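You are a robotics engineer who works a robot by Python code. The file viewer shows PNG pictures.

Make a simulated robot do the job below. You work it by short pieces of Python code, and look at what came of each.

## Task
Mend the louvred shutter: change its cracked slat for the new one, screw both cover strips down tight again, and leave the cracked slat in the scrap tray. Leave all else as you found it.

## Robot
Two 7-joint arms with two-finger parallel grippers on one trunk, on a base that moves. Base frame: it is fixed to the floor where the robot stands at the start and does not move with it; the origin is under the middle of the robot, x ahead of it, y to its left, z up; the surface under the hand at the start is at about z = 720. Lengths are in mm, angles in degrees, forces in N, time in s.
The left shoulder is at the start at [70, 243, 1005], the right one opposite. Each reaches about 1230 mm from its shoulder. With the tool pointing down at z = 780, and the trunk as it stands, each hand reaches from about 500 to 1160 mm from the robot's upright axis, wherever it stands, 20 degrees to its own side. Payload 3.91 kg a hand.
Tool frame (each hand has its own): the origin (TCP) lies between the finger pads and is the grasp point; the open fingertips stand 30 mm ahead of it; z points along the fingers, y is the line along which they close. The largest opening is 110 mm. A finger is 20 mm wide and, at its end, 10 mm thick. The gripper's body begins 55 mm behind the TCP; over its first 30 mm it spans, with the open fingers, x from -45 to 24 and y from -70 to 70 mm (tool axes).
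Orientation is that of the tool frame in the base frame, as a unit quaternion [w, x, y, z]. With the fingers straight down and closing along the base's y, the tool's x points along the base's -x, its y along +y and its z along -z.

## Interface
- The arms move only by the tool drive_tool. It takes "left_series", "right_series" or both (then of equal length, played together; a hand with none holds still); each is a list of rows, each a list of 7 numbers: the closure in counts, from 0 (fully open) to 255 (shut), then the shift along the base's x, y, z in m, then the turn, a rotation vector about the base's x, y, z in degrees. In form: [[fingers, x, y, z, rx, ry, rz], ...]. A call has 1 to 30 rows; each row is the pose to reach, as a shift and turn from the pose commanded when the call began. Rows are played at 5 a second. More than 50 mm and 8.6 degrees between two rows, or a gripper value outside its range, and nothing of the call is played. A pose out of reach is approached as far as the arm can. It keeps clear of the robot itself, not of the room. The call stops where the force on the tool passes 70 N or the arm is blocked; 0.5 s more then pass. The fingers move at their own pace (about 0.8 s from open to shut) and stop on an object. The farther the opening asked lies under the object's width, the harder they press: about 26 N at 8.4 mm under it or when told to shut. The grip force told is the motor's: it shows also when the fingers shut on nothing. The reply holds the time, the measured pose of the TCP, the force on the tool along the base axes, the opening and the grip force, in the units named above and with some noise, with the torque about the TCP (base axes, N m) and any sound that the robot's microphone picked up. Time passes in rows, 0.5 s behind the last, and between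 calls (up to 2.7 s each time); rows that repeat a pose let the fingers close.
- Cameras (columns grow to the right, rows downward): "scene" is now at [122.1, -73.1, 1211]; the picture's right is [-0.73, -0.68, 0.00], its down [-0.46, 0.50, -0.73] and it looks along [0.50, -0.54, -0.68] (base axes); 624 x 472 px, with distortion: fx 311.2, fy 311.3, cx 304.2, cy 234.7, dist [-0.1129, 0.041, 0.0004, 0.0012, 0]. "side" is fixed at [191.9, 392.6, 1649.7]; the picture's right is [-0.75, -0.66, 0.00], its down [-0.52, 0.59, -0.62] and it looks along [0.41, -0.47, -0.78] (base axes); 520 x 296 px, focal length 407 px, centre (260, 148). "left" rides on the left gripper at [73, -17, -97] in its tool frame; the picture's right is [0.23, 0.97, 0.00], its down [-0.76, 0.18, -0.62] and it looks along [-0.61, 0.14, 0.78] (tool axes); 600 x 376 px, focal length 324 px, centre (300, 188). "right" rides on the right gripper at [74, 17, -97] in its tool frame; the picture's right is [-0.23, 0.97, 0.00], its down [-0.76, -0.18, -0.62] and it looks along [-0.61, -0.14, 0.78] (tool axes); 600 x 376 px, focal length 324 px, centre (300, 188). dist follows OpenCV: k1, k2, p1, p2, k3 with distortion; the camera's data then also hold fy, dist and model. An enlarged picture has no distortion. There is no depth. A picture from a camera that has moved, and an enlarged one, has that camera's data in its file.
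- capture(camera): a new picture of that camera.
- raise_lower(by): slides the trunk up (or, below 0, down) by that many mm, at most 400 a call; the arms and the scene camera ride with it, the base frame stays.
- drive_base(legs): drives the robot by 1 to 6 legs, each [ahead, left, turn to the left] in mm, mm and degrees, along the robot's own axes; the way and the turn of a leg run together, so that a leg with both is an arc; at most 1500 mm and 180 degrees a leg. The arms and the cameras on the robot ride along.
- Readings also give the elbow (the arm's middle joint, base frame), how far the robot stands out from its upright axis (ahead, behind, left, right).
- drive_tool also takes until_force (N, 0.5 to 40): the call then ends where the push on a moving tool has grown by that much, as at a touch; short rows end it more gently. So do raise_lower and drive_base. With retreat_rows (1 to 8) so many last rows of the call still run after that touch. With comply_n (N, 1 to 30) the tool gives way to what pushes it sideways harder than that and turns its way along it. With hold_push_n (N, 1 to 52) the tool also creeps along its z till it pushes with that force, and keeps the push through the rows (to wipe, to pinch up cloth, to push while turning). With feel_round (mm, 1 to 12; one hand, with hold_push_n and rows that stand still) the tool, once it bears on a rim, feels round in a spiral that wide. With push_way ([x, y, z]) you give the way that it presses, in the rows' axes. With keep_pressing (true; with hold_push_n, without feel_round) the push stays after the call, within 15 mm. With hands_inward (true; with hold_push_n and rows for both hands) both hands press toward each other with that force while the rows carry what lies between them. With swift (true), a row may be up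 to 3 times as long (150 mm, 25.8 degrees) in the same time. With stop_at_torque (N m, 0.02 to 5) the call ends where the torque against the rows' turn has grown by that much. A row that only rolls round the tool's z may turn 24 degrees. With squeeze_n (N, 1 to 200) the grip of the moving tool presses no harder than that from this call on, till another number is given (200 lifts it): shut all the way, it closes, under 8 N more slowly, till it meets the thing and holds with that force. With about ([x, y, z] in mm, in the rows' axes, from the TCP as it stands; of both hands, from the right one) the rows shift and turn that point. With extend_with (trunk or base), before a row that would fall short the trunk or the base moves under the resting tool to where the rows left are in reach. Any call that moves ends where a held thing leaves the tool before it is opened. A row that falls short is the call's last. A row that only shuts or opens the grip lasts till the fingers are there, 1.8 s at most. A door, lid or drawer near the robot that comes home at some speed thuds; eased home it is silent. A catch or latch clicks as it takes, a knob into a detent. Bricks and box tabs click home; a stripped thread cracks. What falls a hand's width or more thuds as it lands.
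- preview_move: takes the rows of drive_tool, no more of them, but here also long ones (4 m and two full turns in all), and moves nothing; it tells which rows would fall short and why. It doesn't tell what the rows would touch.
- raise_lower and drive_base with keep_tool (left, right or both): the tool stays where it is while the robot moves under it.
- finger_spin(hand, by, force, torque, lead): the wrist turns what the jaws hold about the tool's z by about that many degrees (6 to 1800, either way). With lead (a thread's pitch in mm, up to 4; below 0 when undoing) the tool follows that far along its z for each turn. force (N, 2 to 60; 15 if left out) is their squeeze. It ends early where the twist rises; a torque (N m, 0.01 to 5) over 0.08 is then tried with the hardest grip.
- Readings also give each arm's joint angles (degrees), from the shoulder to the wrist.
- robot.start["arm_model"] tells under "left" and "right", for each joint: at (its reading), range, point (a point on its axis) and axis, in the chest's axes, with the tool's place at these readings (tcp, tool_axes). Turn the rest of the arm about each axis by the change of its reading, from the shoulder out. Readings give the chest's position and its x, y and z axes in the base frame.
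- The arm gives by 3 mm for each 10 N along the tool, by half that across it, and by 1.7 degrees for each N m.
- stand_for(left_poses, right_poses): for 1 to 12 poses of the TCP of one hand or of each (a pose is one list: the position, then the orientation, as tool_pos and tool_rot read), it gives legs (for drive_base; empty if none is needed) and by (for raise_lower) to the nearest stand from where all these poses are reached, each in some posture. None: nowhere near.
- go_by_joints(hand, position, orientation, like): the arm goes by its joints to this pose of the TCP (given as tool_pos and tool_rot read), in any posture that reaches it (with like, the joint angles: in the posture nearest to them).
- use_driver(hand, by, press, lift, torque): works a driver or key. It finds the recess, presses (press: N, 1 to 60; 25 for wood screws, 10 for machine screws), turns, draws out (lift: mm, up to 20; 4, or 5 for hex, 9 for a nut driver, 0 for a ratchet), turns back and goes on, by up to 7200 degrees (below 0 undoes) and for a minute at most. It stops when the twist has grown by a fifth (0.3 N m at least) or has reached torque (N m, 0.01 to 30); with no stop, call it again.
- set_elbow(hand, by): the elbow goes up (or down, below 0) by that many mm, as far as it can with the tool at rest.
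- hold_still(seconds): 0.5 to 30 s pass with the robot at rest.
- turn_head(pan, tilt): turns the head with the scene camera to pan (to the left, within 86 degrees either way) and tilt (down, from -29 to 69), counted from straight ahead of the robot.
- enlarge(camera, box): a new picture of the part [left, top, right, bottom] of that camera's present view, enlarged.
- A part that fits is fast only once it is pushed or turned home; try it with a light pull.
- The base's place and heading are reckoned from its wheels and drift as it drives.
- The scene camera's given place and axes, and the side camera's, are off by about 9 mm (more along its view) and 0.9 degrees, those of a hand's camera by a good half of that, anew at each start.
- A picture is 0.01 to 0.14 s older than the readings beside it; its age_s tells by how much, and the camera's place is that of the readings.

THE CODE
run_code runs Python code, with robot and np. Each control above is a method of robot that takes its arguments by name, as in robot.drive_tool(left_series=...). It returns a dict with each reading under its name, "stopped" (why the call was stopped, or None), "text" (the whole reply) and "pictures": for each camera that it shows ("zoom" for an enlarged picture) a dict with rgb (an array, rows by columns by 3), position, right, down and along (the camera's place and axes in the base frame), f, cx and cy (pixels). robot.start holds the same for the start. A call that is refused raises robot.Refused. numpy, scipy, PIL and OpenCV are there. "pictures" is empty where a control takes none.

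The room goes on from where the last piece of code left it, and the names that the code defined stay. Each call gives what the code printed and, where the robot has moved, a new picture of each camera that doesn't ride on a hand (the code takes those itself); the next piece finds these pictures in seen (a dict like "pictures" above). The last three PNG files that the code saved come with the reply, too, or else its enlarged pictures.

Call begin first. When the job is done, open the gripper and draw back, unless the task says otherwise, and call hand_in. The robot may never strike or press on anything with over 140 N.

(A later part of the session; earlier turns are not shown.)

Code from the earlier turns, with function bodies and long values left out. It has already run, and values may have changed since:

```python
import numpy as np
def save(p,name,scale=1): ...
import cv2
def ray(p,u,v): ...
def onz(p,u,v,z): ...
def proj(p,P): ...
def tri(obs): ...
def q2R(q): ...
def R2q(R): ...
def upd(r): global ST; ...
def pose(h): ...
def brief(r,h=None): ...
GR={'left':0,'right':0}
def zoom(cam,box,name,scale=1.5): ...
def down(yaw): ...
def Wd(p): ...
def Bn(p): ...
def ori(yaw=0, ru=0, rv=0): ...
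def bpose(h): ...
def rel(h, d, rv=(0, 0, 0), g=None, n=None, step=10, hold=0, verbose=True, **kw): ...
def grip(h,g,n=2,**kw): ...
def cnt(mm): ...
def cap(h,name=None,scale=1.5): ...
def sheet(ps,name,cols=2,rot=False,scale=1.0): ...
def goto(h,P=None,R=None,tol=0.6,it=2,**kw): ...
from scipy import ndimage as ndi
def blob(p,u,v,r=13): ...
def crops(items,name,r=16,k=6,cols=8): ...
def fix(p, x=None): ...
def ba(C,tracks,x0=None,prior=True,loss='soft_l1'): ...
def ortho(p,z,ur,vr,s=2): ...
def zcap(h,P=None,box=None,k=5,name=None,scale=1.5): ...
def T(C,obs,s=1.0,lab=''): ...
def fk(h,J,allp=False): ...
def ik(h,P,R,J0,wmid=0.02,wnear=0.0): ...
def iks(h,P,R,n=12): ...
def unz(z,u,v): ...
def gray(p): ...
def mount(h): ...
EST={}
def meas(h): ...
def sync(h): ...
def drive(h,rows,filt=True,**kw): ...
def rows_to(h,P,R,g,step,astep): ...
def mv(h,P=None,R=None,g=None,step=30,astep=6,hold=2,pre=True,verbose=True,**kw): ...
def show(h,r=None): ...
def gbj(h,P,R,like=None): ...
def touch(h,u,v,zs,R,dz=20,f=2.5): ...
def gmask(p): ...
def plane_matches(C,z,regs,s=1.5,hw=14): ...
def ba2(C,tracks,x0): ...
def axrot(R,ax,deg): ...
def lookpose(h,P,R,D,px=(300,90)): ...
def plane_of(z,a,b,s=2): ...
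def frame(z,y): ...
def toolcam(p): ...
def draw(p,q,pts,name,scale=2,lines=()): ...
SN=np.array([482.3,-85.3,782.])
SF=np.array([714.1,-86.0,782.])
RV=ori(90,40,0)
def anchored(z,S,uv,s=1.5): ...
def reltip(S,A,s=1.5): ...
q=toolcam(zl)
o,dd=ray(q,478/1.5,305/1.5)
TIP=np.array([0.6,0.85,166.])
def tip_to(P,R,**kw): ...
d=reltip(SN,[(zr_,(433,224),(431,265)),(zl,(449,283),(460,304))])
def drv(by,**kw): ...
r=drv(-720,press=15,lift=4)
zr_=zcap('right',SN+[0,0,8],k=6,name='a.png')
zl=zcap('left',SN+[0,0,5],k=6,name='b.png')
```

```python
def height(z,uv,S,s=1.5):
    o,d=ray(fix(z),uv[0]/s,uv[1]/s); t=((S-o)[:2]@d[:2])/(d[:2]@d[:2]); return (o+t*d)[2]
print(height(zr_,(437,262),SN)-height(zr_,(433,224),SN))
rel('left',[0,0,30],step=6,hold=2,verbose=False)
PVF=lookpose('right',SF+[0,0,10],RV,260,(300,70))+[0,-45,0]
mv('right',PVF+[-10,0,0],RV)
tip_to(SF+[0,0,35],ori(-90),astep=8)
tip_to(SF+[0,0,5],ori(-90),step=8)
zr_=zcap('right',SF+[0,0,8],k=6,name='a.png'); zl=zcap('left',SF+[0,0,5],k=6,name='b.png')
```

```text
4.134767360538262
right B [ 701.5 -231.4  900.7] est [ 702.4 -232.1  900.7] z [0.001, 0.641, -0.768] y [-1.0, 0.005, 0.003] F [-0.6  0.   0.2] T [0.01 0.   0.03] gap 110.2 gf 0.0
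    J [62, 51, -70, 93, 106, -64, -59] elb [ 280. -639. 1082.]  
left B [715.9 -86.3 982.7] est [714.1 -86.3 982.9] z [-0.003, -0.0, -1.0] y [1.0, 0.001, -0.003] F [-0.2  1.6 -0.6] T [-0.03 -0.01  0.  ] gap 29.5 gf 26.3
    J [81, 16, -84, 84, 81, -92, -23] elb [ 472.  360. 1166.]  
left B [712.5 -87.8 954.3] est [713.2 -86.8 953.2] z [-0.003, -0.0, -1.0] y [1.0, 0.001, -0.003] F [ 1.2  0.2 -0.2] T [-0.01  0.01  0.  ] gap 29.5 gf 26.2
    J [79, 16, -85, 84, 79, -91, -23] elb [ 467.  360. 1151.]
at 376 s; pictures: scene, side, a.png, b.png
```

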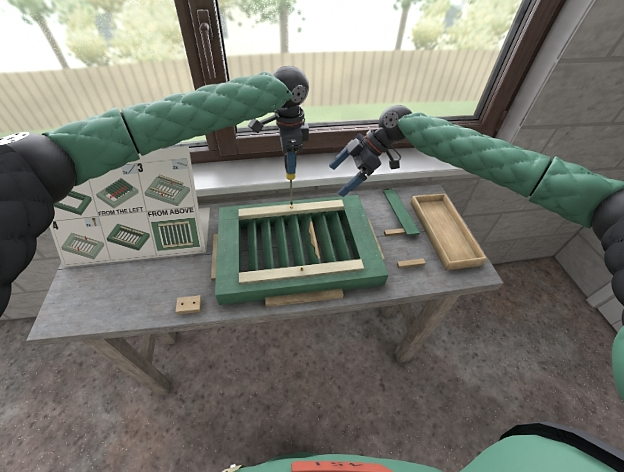

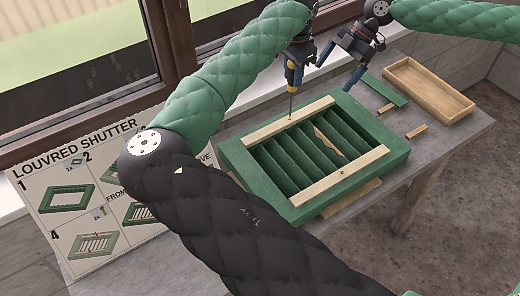

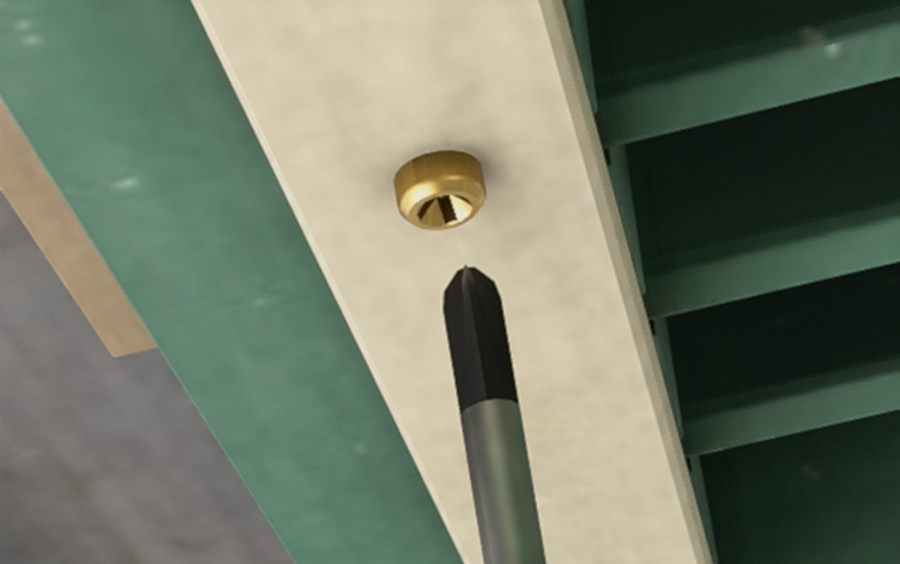

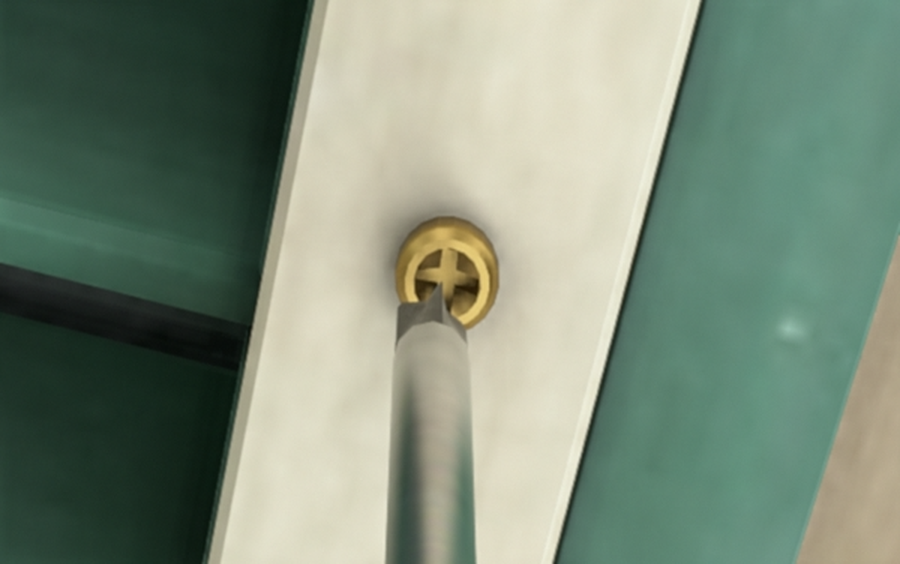

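```python
d=reltip(SF,[(zr_,(444,211),(466,266)),(zl,(446,282),(432,301))])
rel('left',[-d[0],-d[1],0],hold=2)
r=drv(-720,press=15,lift=4); print(r['t'])
zr2=zcap('right',SF+[0,0,8],k=6,name='a.png'); zl=zcap('left',SF+[0,0,5],k=6,name='b.png')
```

```text
anchor shift [0.55 0.17 0.39]
anchor shift [ 0.37  0.8  -0.18]
tip - target [-1.22 -0.1   6.5 ] [0.05, 0.05]
left B [714.2 -85.7 954.4] est [714.4 -86.7 953.5] z [-0.003, -0.0, -1.0] y [1.0, 0.001, -0.003] F [0.5 0.3 0.1] T [-0.01  0.01  0.02] gap 29.5 gf 26.3
    J [79, 16, -85, 83, 79, -91, -24] elb [ 468.  362. 1151.]  
left B [713.6 -84.4 950.8] est [714.1 -84.3 950.9] z [-0.001, -0.003, -1.0] y [-0.797, 0.604, -0.001] F [ 0.6 -0.8 -0.7] T [-0.05 -0.03  0.  ] gap 29.4 gf 26.4
    J [62, 11, -60, 84, 58, -108, 112] elb [ 430.  320. 1009.]  ['turned: -718.0']
443.6
at 444 s; pictures: scene, side, a.png, b.png
```

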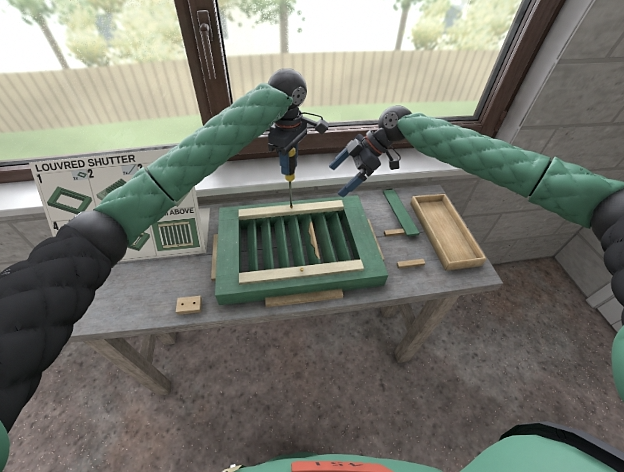

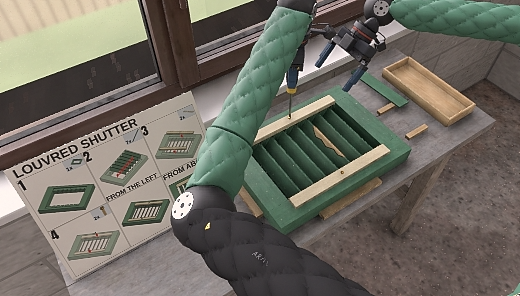

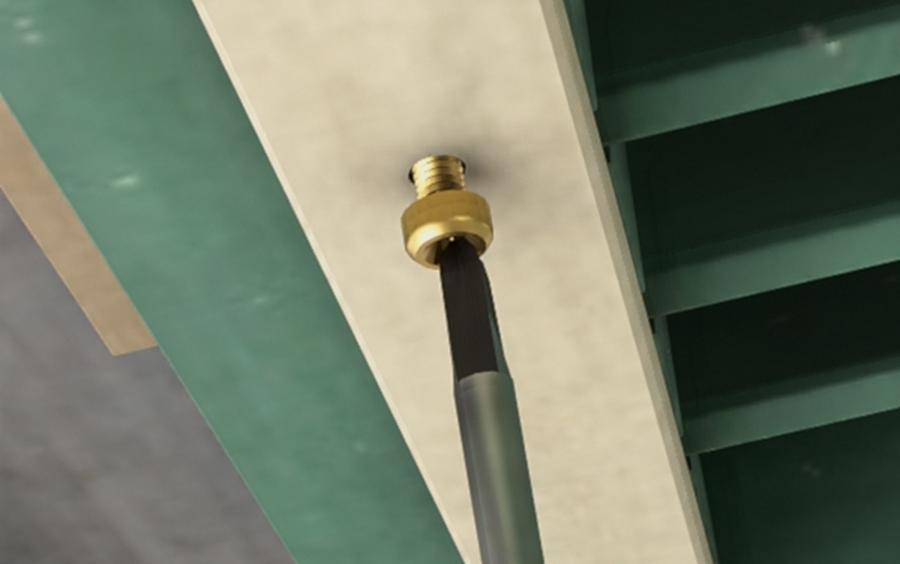

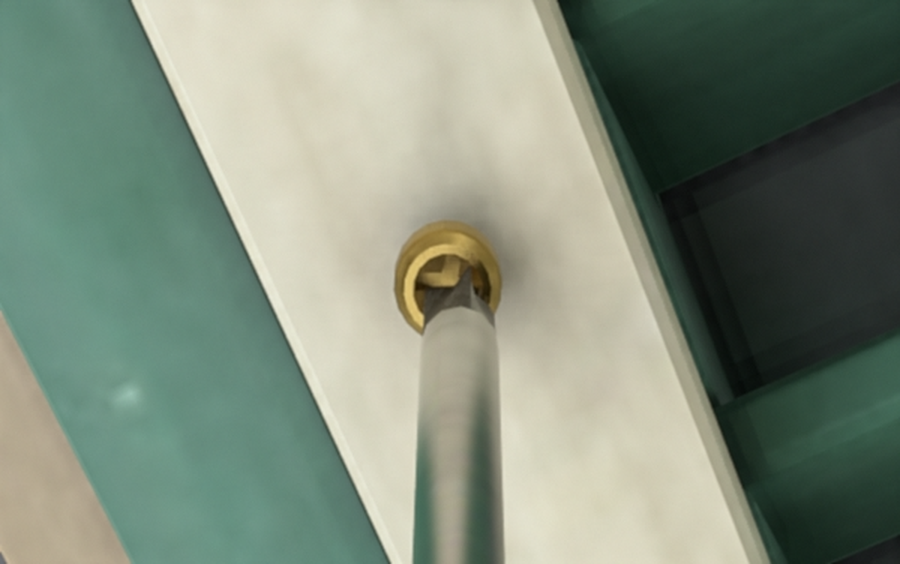

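```python
rel('left',[0,0,40],step=6,hold=2,verbose=False)
mv('left',[560,150,1020],ori(0),verbose=False)
LPARK=[480,520,1020]
mv('left',LPARK,ori(0))
mv('right',[520,-130,900],ori(70),g=cnt(24),verbose=False)
mv('right',[*SN[:2],840],ori(70))
mv('right',[*SN[:2],820],ori(70),step=6)
z=zcap('right',SN+[0,0,4],k=5); draw(z,toolcam(z),[[0,0,30],[0,0,34]],'a.png',1.5)
```

```text
left B [ 477.8  519.3 1019.7] est [ 479.5  520.  1019.9] z [-0.002, -0.002, -1.0] y [0.005, 1.0, -0.002] F [ 0.1 -0.2  0. ] T [-0.01 -0.02  0.  ] gap 29.4 gf 26.3
    J [62, 83, -64, 119, 86, -90, 35] elb [  39.  775. 1218.]  
  resync [ 0.26  6.12 -0.5 ]
  resync [-1.89 -5.19 -0.83]
right B [479.6 -90.5 839.8] est [480.4 -90.5 839.2] z [-0.001, -0.001, -1.0] y [-0.939, 0.343, 0.001] F [-0.1 -0.8  0.6] T [ 0.03  0.02 -0.01] gap 24.0 gf 0.0
    J [68, 42, -90, 120, 68, -86, 10] elb [ 348. -575. 1086.]  
right B [483.4 -86.6 820.9] est [483.2 -86.2 820.6] z [0.004, 0.001, -1.0] y [-0.94, 0.342, -0.004] F [ 0.3 -0.6  0.3] T [0.03 0.05 0.03] gap 24.0 gf 0.0
    J [66, 42, -90, 119, 66, -85, 9] elb [ 350. -568. 1075.]
at 458 s; pictures: scene, side, a.png
```

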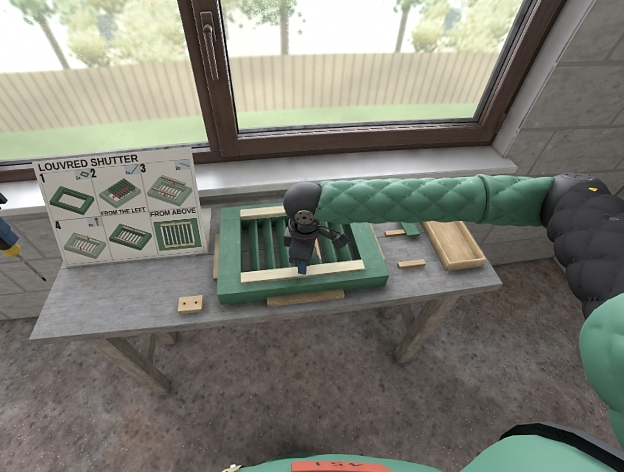

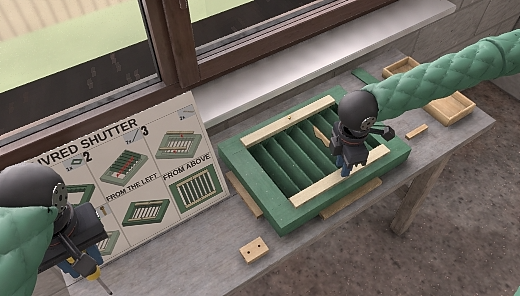

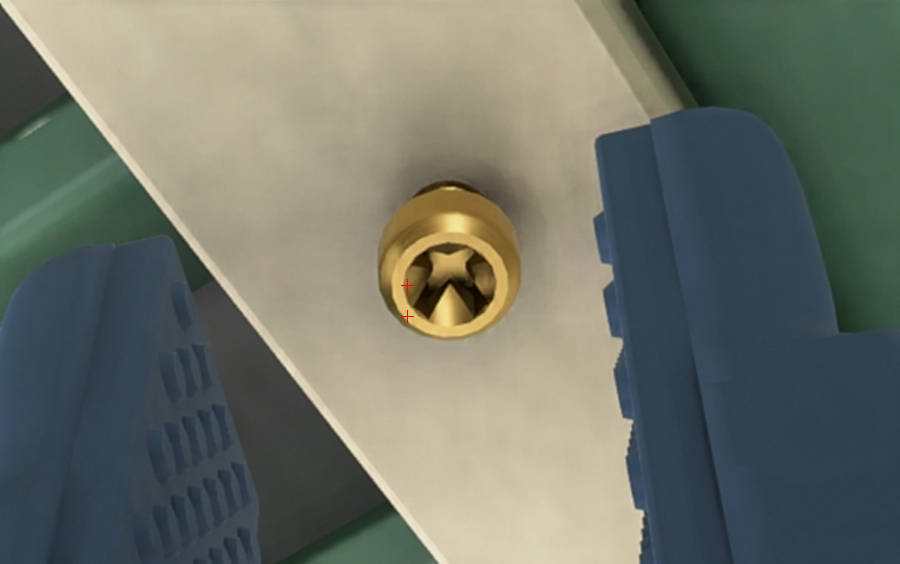

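```python
q=toolcam(z)
for uv in[(170,237),(598,140),(450,285)]: print(onz(q,uv[0]/1.5,uv[1]/1.5,30),onz(q,uv[0]/1.5,uv[1]/1.5,34.5))
print(onz(fix(z),300,190,786))
upd(robot.hold_still(seconds=1)); print(meas('right')[0],bpose('right')[0])
z2=zcap('right',box=[200,60,400,186]); draw(z2,toolcam(z2),[[0,0,30]]+[[x,y,30] for x in(-10,10) for y in(-12,12)],'a.png',2)
```

```text
[  8.45 -12.49  30.  ] [  6.41 -13.47  34.5 ]
[ 8.39 13.38 30.  ] [ 6.35 13.27 34.5 ]
[ 1.41  2.98 30.  ] [-0.86  2.52 34.5 ]
[482.67 -85.42 786.  ]
[483.95 -87.2  821.24] [483.3  -86.67 821.1 ]
at 459 s; pictures: scene, side, a.png
```

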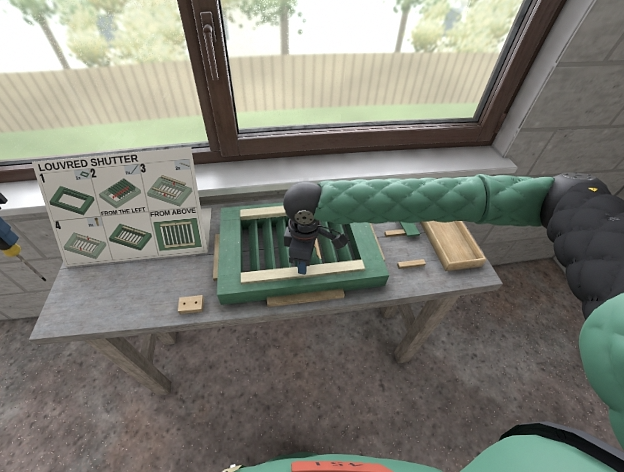

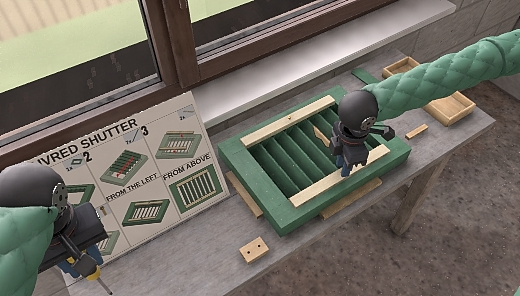

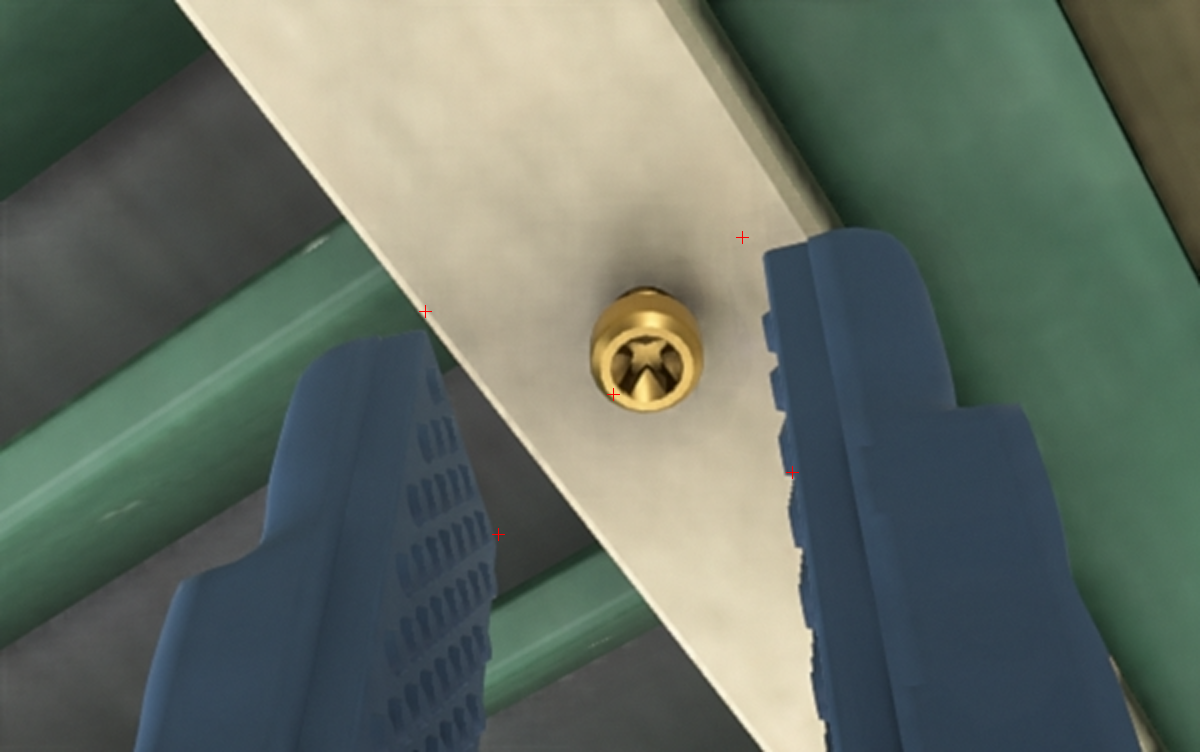

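```python
YOFF={'right':0.45,'left':0.0}
def intool(z,uv,zt,s=1.5):
    P=onz(toolcam(z),uv[0]/s,uv[1]/s,zt); P[1]-=YOFF[z['hand']]; return P
o=intool(z,(450,285),35); print(o)
R_=EST['right'][1]; d=R_.apply([o[0],o[1],0])
rel('right',[d[0],d[1],-3],hold=2)
mv('right',[*EST['right'][0][:2],809.8],ori(70),step=2,until_force=3,pre=False)
z=zcap('right',box=[250,90,370,165]); draw(z,toolcam(z),[[0,0.45,EST['right'][0][2]-786]],'a.png',1.5)
```

```text
[-1.12  2.02 35.  ]
right B [482.4 -83.9 817.5] est [482.2 -84.3 817.6] z [0.001, 0.001, -1.0] y [-0.94, 0.342, -0.001] F [-0.4 -0.1 -0.7] T [ 0.04  0.02 -0.02] gap 24.0 gf 0.0
    J [66, 41, -90, 119, 66, -84, 9] elb [ 350. -568. 1073.]  
right B [481.  -83.  809.8] est [482.2 -84.1 809.9] z [0.004, 0.001, -1.0] y [-0.94, 0.342, -0.004] F [ 0.2  0.4 -1.1] T [ 0.03 -0.04  0.01] gap 24.0 gf 0.0
    J [66, 41, -91, 119, 66, -84, 10] elb [ 355. -567. 1075.]
at 461 s; pictures: scene, side, a.png
```

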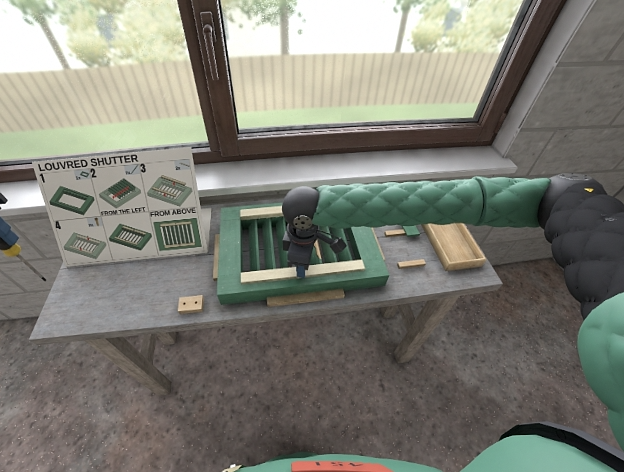

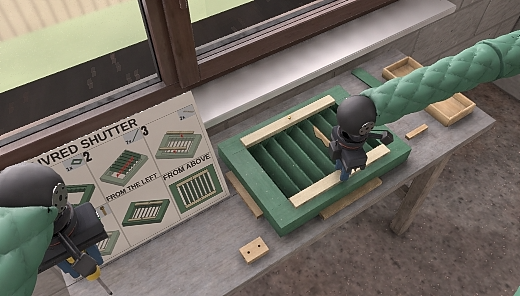

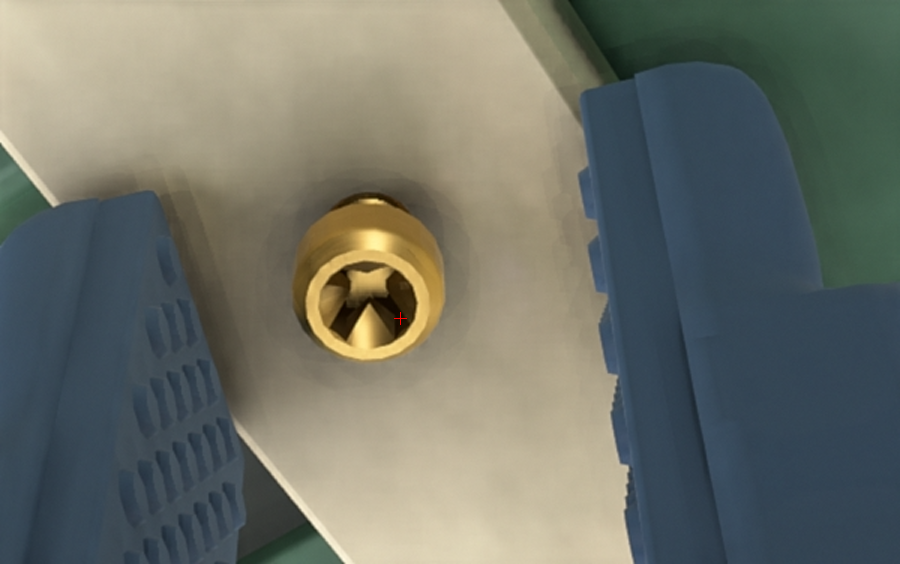

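```python
def brass(z,near=None):
    im=cv2.GaussianBlur(z['rgb'],(0,0),1).astype(float); s=(im[...,0]-im[...,2])/(im[...,0]+8)
    m=(s>0.42)&(im[...,0]>im[...,1])
    m=ndi.binary_opening(ndi.binary_fill_holes(ndi.binary_closing(m,iterations=4)),iterations=3)
    l,n=ndi.label(m); k=np.argmax(np.bincount(l.ravel())[1:])+1
    ys,xs=np.nonzero(l==k); hull=cv2.convexHull(np.c_[xs,ys].astype(np.int32))
    # circle through the lower half of the outline (side away from the shank)
    H=np.zeros(m.shape,np.uint8); cv2.fillConvexPoly(H,hull,1); w=H.sum(1); yb=np.nonzero(w)[0].max(); wm=w.max()
    rows=np.nonzero(w>0.93*wm)[0]; xc=np.mean([np.nonzero(H[y])[0].mean() for y in rows])
    return xc+0.5, yb+1-0.5*wm*0.98, wm
def centre_on_screw(h,ztop,it=5,tol=0.5,name='a.png'):
    for i in range(it+1):
        zt=0.5*(EST[h][0][2]+meas(h)[0][2])-ztop+1.3
        z=zcap(h,box=[240,80,380,168]); u,v,w=brass(z); o=intool(z,(u,v),zt,1)
        print('  off',o,'w',w)
        if np.hypot(*o[:2])<tol or i==it: break
        d=EST[h][1].apply([o[0],o[1],0])*0.7; rel(h,[d[0],d[1],0],hold=4,verbose=False,filt=False)
    draw(z,toolcam(z),[[0,YOFF[h],zt],o+[0,YOFF[h],0]],name,1.5); return o
o=centre_on_screw('right',786); show('right')
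```

```text
off [ 1.72 -1.47 25.35] w 86
  off [ 0.61 -1.46 25.08] w 85
  off [-0.33  0.46 26.33] w 85
  off [-0.44  0.44 26.33] w 85
  off [-0.33  0.47 26.33] w 85
  off [ 0.71 -0.83 25.37] w 86
right B [480.9 -84.8 809.7] est [483.  -85.3 809.9] z [0.004, 0.001, -1.0] y [-0.94, 0.342, -0.004] F [-1.   0.  -0.4] T [-0.    0.04  0.  ] gap 24.0 gf 0.0
    J [66, 41, -91, 119, 66, -84, 10] elb [ 350. -566. 1073.]
at 466 s; pictures: scene, side, a.png
```

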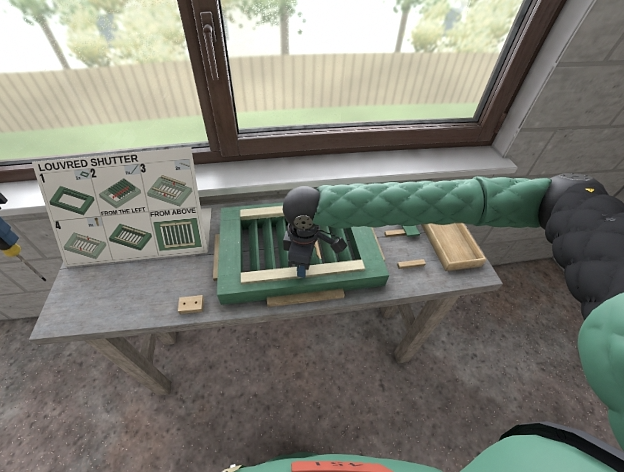

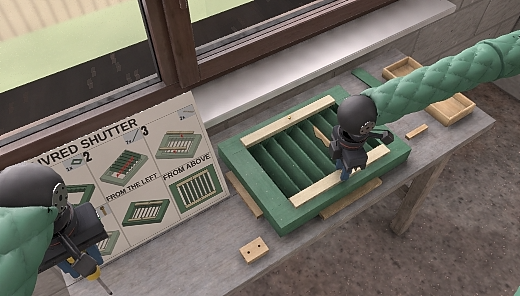

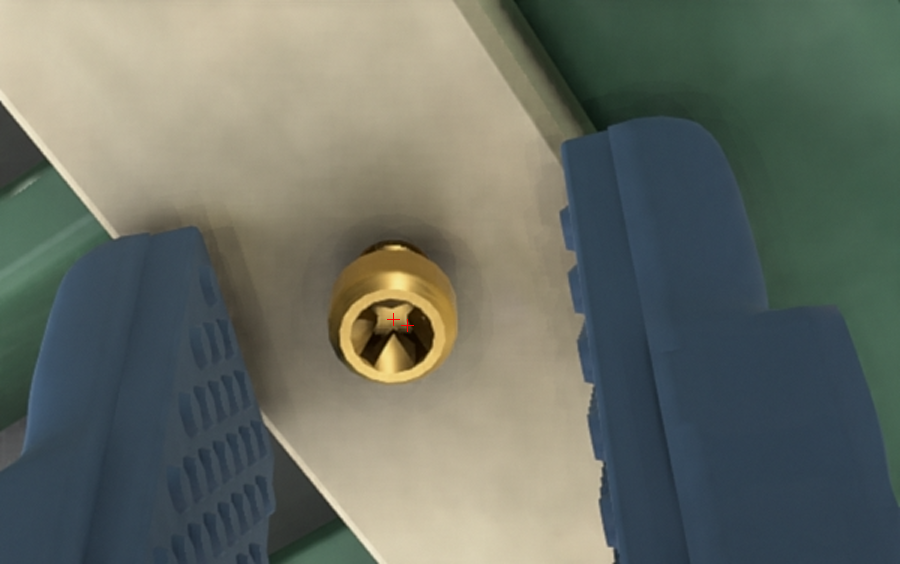

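```python
def spin(h,by,**kw):
    r=upd(robot.finger_spin(hand=h,by=by,**kw)); sync(h); GR[h]=cnt(r[h+'_finger_gap']) if r[h+'_grasp_force']<2 else 255; show(h); return r
grip('right',cnt(17),n=2)
r=spin('right',-1080,force=15,lead=-2.0); print(r['t'])
z=zcap('right',box=[240,80,380,168],name='a.png')
zoom('scene',[255,235,355,310],'b.png')
```

```text
right B [481.1 -85.  809.9] est [483.  -85.3 809.9] z [0.001, -0.001, -1.0] y [-0.94, 0.342, -0.002] F [-0.5  0.3  0.8] T [ 0.04 -0.04 -0.01] gap 17.2 gf 0.0
    J [66, 41, -91, 119, 66, -84, 10] elb [ 350. -566. 1073.]  
right B [481.5 -84.2 820.8] est [482.2 -83.9 820.8] z [0.0, -0.01, -1.0] y [0.868, -0.497, 0.005] F [-0.9  0.1 -0.5] T [ 0.01 -0.01  0.  ] gap 8.3 gf 18.9
    J [70, 41, -95, 119, 68, -82, -159] elb [ 360. -566. 1098.] STOP it has come off its thread and is still held ['fingers rolled: -710.0', 'strokes: 5', 'stopped: it has come off its thread and is still held']
510.7
at 511 s; pictures: scene, side, a.png, b.png
```

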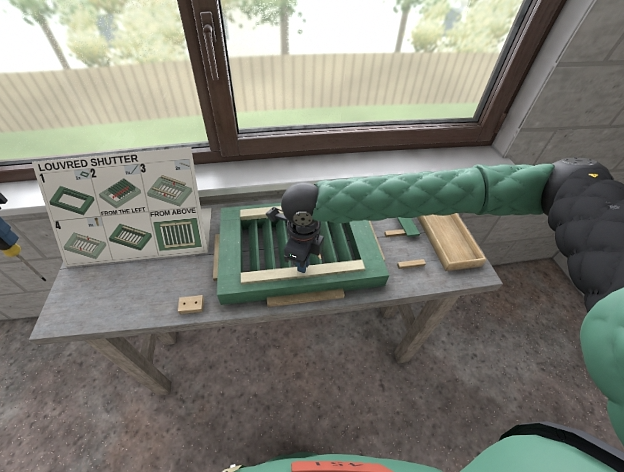

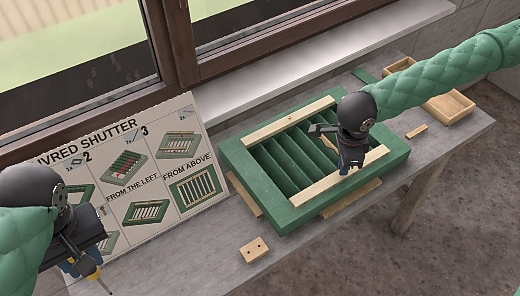

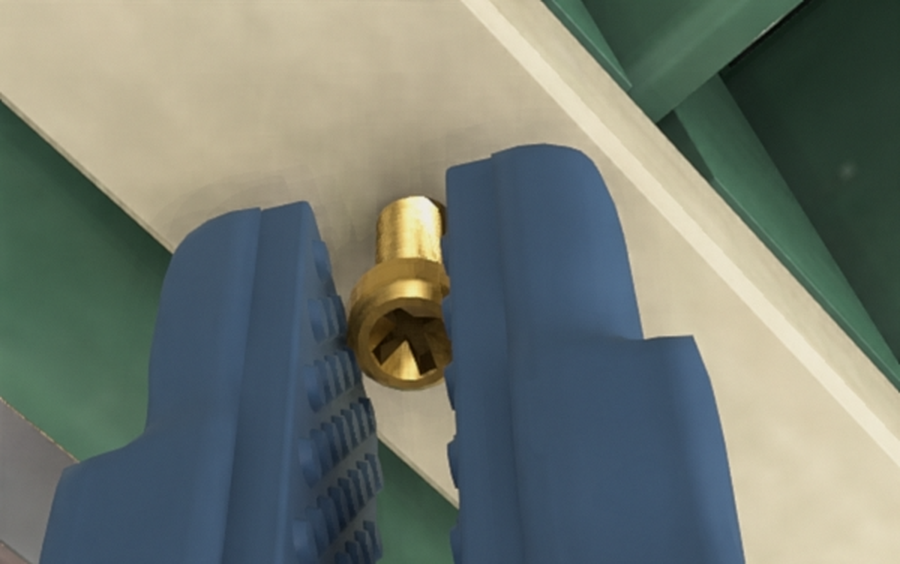

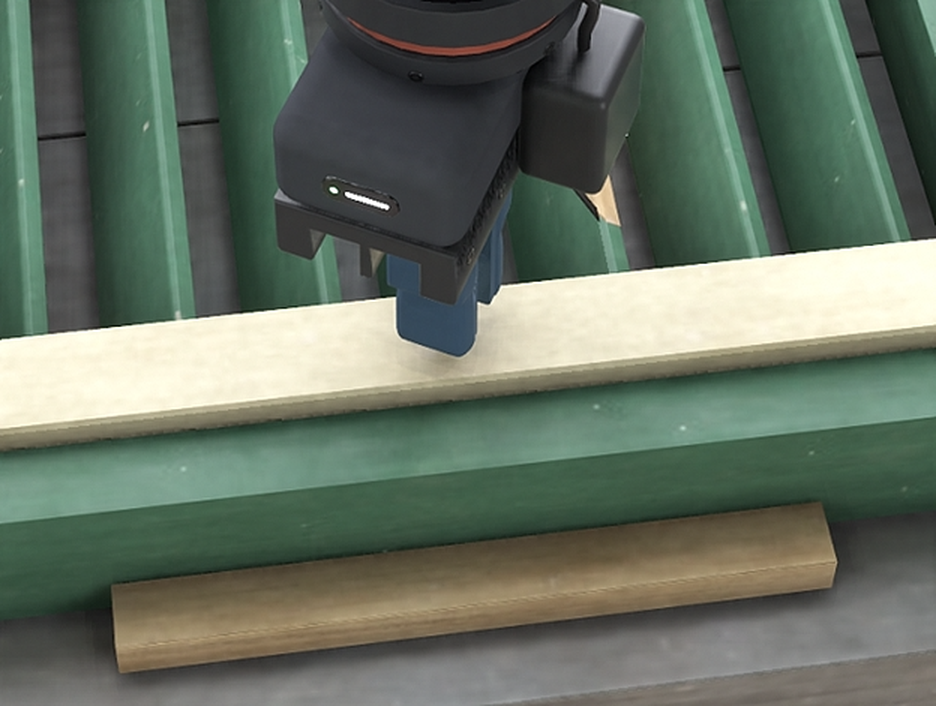

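```python
rel('right',[0,0,12],step=1.5,hold=2,g=255,until_force=5)
a=zcap('right',box=[240,60,380,168])
rel('right',[0,0,18],step=2,hold=2,g=255,until_force=5)
b=zcap('right',box=[240,60,380,168]); sheet([a,b],'a.png',2,scale=1.3)
zoom('scene',[270,235,340,288],'b.png')
```

```text
right B [481.5 -84.8 833.3] est [482.1 -84.2 832.7] z [0.0, -0.01, -1.0] y [0.868, -0.497, 0.005] F [ 0.8 -0.4  1.2] T [0.   0.   0.02] gap 8.3 gf 18.9
    J [71, 41, -94, 120, 69, -83, -159] elb [ 362. -567. 1105.]  
right B [482.1 -84.9 851.8] est [482.2 -84.2 851. ] z [0.0, -0.01, -1.0] y [0.868, -0.497, 0.005] F [-0.3  0.1 -0.6] T [ 0.01 -0.01  0.01] gap 8.3 gf 19.1
    J [72, 41, -94, 121, 70, -84, -159] elb [ 364. -571. 1113.]
at 515 s; pictures: scene, side, a.png, b.png
```

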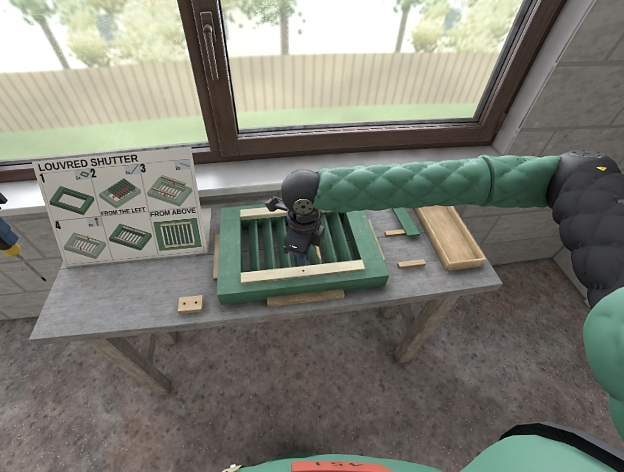

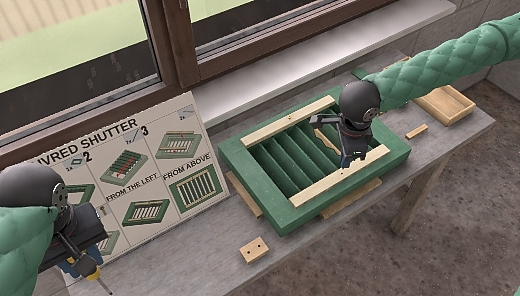

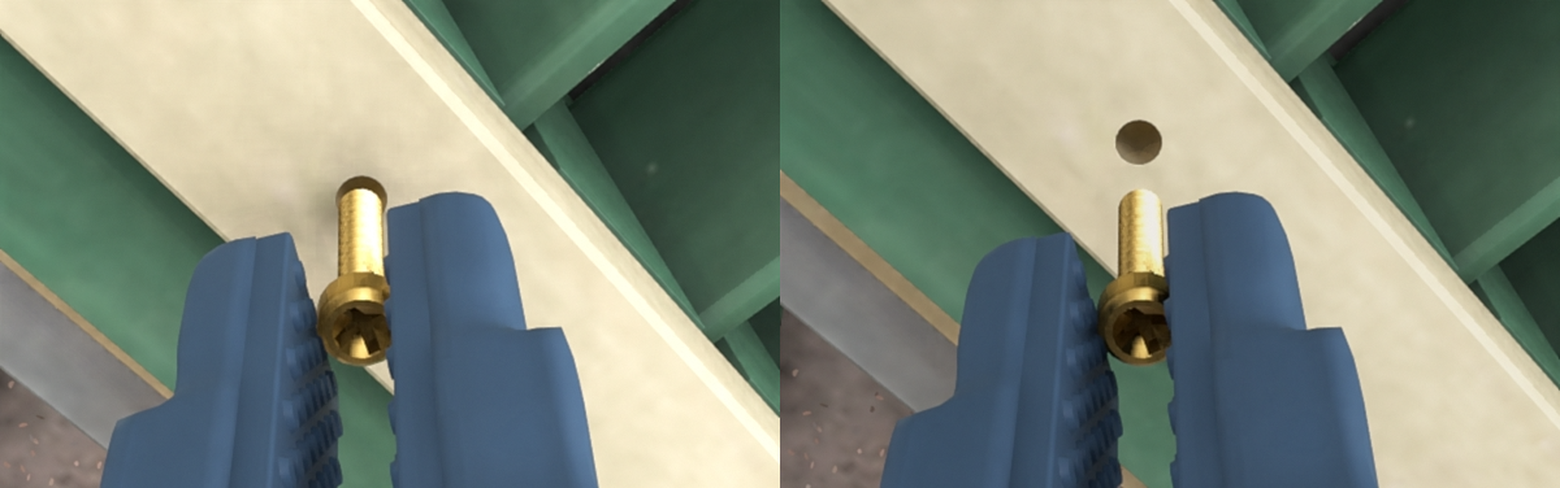

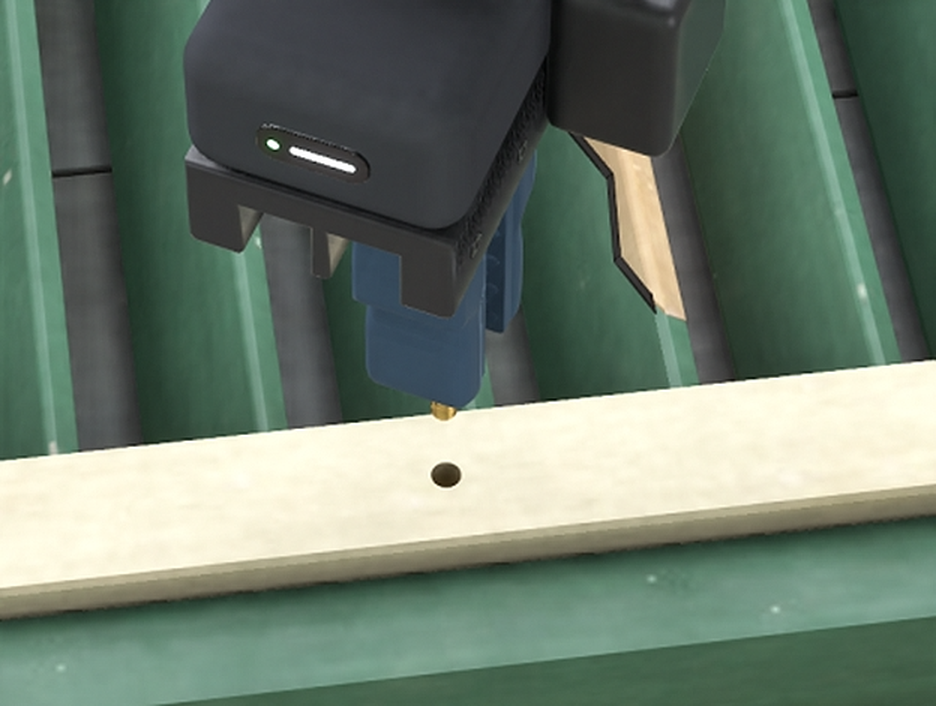

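```python
print('hole in a',intool(a,(362,201),54.8,1.3),'hole in b',intool(b,(1139-780,142),73.2,1.3))
for zt in(48,50,52,54): print('tip',intool(b,(1141-780,207),zt,1.3))
for zt in(22,24,26): print('head',intool(b,(1139-780,335),zt,1.3))
H1=np.array([449.4,194.2,736.5]); H2=np.array([449.4,224.2,736.5])
mv('right',[465,50,860],ori(165),step=15,astep=5,verbose=False)
mv('right',H1+[0,0,120],ori(90),step=15,astep=5,verbose=False)
mv('right',H1+[0,0,66],ori(90),step=8,hold=4)
z=zcap('right',box=[240,50,380,138],name='a.png')
```

```text
hole in a [-0.91  0.13 54.8 ] hole in b [-1.35 -0.28 73.2 ]
tip [ 1.44  0.55 48.  ]
tip [ 0.55  0.34 50.  ]
tip [-0.34  0.14 52.  ]
tip [-1.23 -0.07 54.  ]
head [ 0.28 -0.02 22.  ]
head [-0.81 -0.28 24.  ]
head [-1.91 -0.54 26.  ]
right B [446.8 195.3 801.1] est [449.1 194.2 802. ] z [0.004, -0.005, -1.0] y [-1.0, 0.002, -0.004] F [0.3 0.1 0.7] T [ 0.01 -0.02  0.02] gap 8.3 gf 19.4
    J [56, 11, -83, 104, 57, -98, -1] elb [ 403. -307.  951.]
at 525 s; pictures: scene, side, a.png
```

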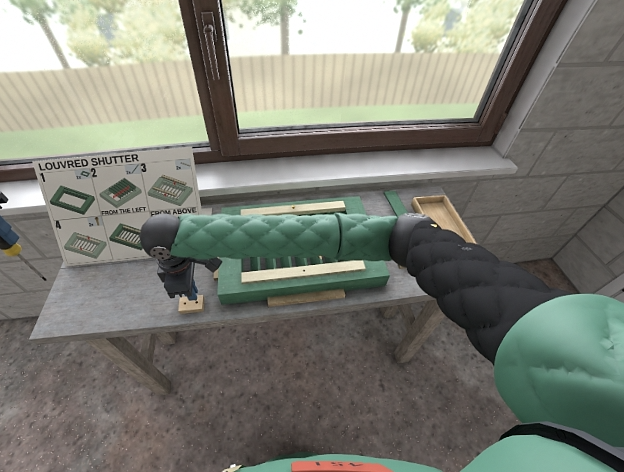

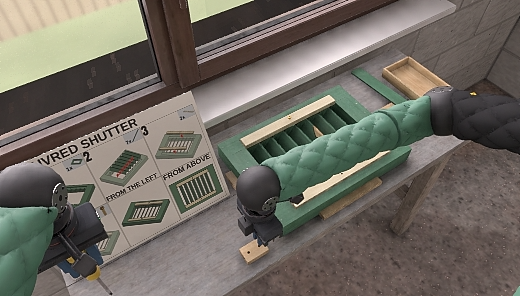

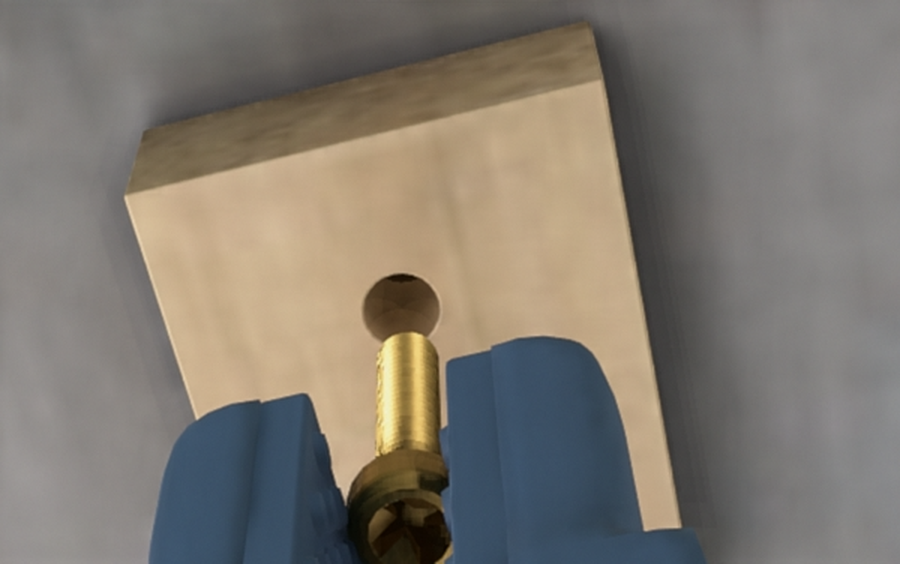

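```python
def zreal(h): return 0.5*(EST[h][0][2]+meas(h)[0][2])
o=intool(z,(401,310),zreal('right')-736.5); print(o)
d=EST['right'][1].apply([o[0]+0.8,o[1]-0.1,0])
rel('right',[d[0],d[1],-9],step=3,hold=3)
z=zcap('right',box=[240,50,380,138],name='a.png'); print(zreal('right')-736.5)
```

```text
[-1.75 -0.84 64.82]
right B [450.2 194.4 793.6] est [450.1 195.2 793. ] z [0.004, -0.005, -1.0] y [-1.0, 0.002, -0.004] F [-0.9 -0.2  0.3] T [-0.05 -0.03 -0.04] gap 8.3 gf 19.6
    J [56, 11, -83, 103, 57, -97, -1] elb [ 400. -305.  950.]  
56.389696653382316
at 526 s; pictures: scene, side, a.png
```

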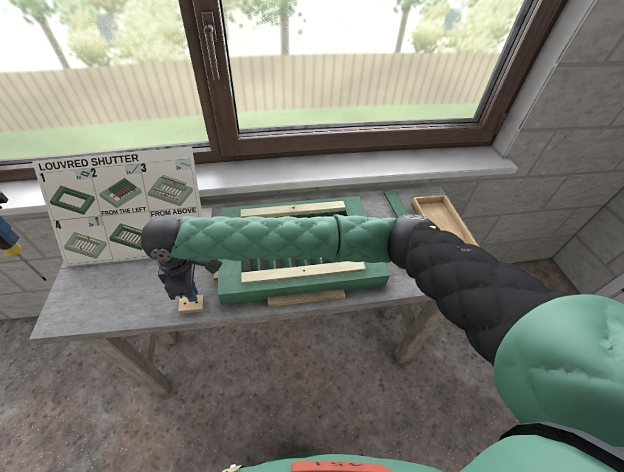

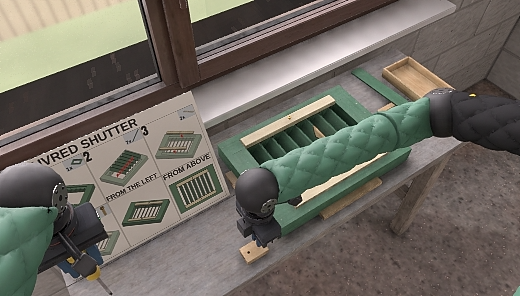

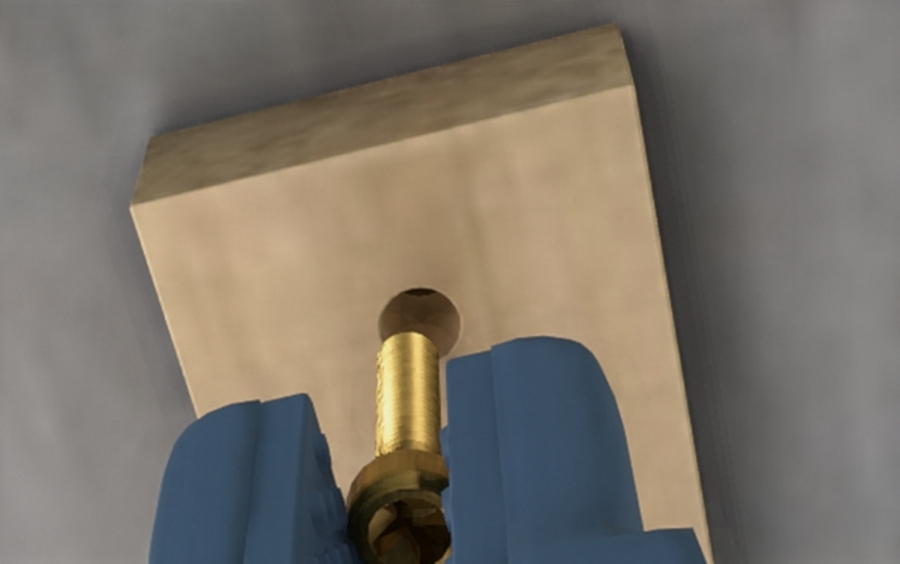

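```python
o=intool(z,(420,326),56.4); print(o)
d=EST['right'][1].apply([o[0]+0.8,o[1]-0.1,0])*0.6
rel('right',[d[0],d[1],-1.5],hold=3)
a=zcap('right',box=[240,50,380,138])
r=rel('right',[0,0,-22],step=1,until_force=2.5)
b=zcap('right',box=[240,50,380,138]); sheet([a,b],'a.png',2,scale=1.3)
```

```text
[ 0.1   1.18 56.4 ]
right B [450.2 195.8 791.6] est [449.7 194.8 791.3] z [0.004, -0.005, -1.0] y [-1.0, 0.002, -0.004] F [-0.1  0.1 -0.1] T [0. 0. 0.] gap 8.3 gf 18.8
    J [56, 11, -83, 103, 56, -97, -1] elb [ 398. -305.  949.]  
right B [448.4 195.4 774.4] est [449.1 195.3 774.6] z [0.002, -0.004, -1.0] y [-1.0, 0.002, -0.002] F [-0.8  0.3  1.2] T [ 0.    0.03 -0.02] gap 8.3 gf 19.2
    J [55, 11, -84, 102, 56, -96, -2] elb [ 395. -307.  943.] STOP stopped in row 18 (right hand): the force on the tool changed by as much as was asked; the commanded pose now
at 531 s; pictures: scene, side, a.png
```

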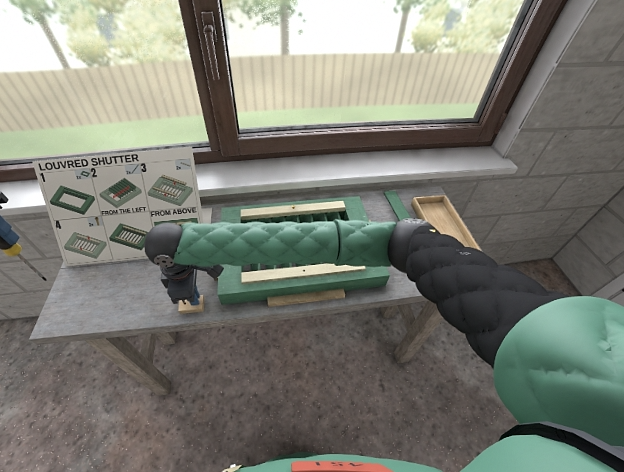

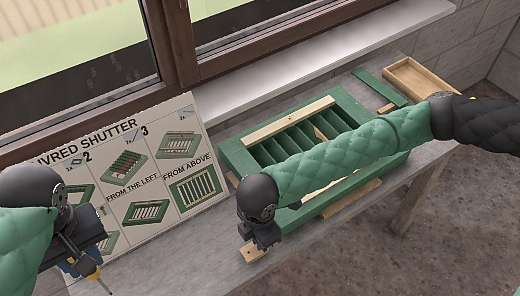

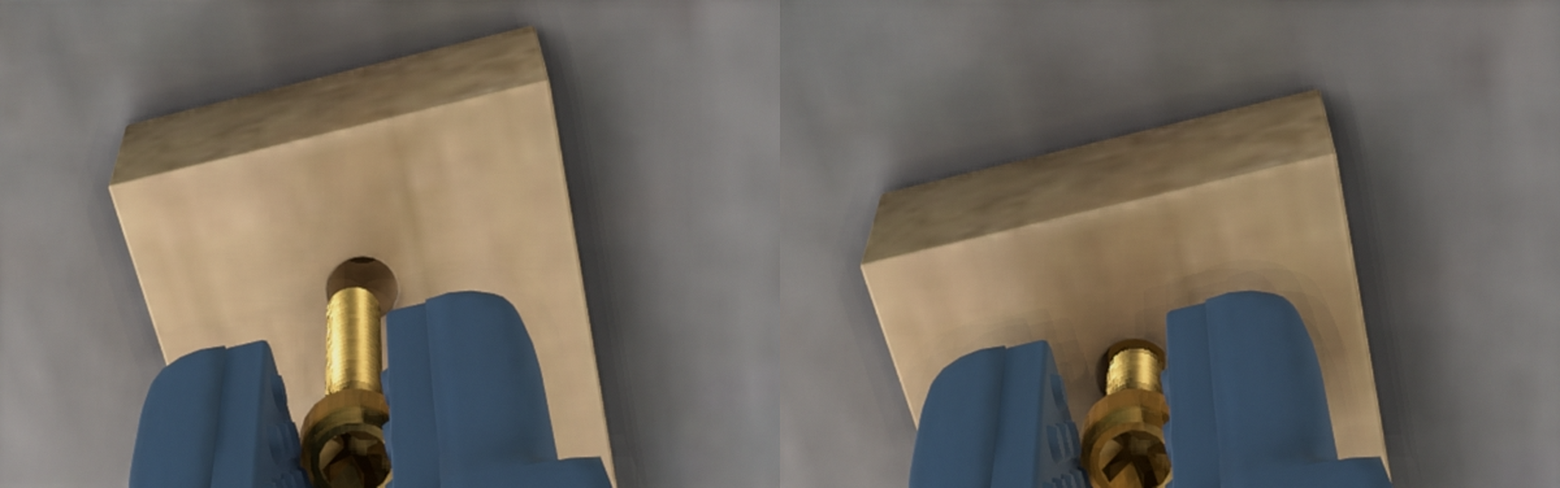

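```python
grip('right',cnt(22),n=3)
rel('right',[0,0,25],step=4,hold=2,verbose=False)
a=zcap('right',box=[240,50,380,138],name='b.png')
mv('right',[470,170,880],ori(90),verbose=False)
mv('right',[*SF[:2],860],ori(60),step=25,verbose=False,hold=4)
mv('right',[*SF[:2],822],ori(60),step=8,hold=4)
o=centre_on_screw('right',786,it=2,tol=1.0)
mv('right',[*EST['right'][0][:2],809.8],ori(60),step=2,until_force=3,pre=False)
o=centre_on_screw('right',786,it=4,tol=0.8)
```

```text
right B [448.9 195.1 774.4] est [449.1 195.3 774.6] z [0.002, -0.007, -1.0] y [-1.0, -0.001, -0.002] F [ 0.  -0.5 -0.3] T [-0.02 -0.01  0.  ] gap 22.2 gf 0.1
    J [55, 11, -84, 102, 56, -96, -2] elb [ 395. -307.  943.]  
right B [713.5 -86.4 821.6] est [714. -86. 822.] z [-0.003, -0.002, -1.0] y [-0.864, 0.503, 0.002] F [ 0.6 -0.6  0.1] T [-0.03 -0.02 -0.01] gap 22.2 gf 0.1
    J [60, 29, -71, 88, 64, -92, -6] elb [ 382. -474. 1016.]  
  off [-0.95  0.25 37.35] w 79
right B [714.  -87.5 810.5] est [714.1 -86.2 810. ] z [-0.003, -0.002, -1.0] y [-0.864, 0.503, 0.002] F [0.2 0.5 0.6] T [ 0.01  0.01 -0.01] gap 22.2 gf 0.1
    J [60, 29, -72, 87, 64, -91, -6] elb [ 384. -473. 1016.]  
  off [-1.17  0.42 25.59] w 84
  off [-0.37 -0.13 24.85] w 84
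at 544 s; pictures: scene, side, b.png, a.png
```

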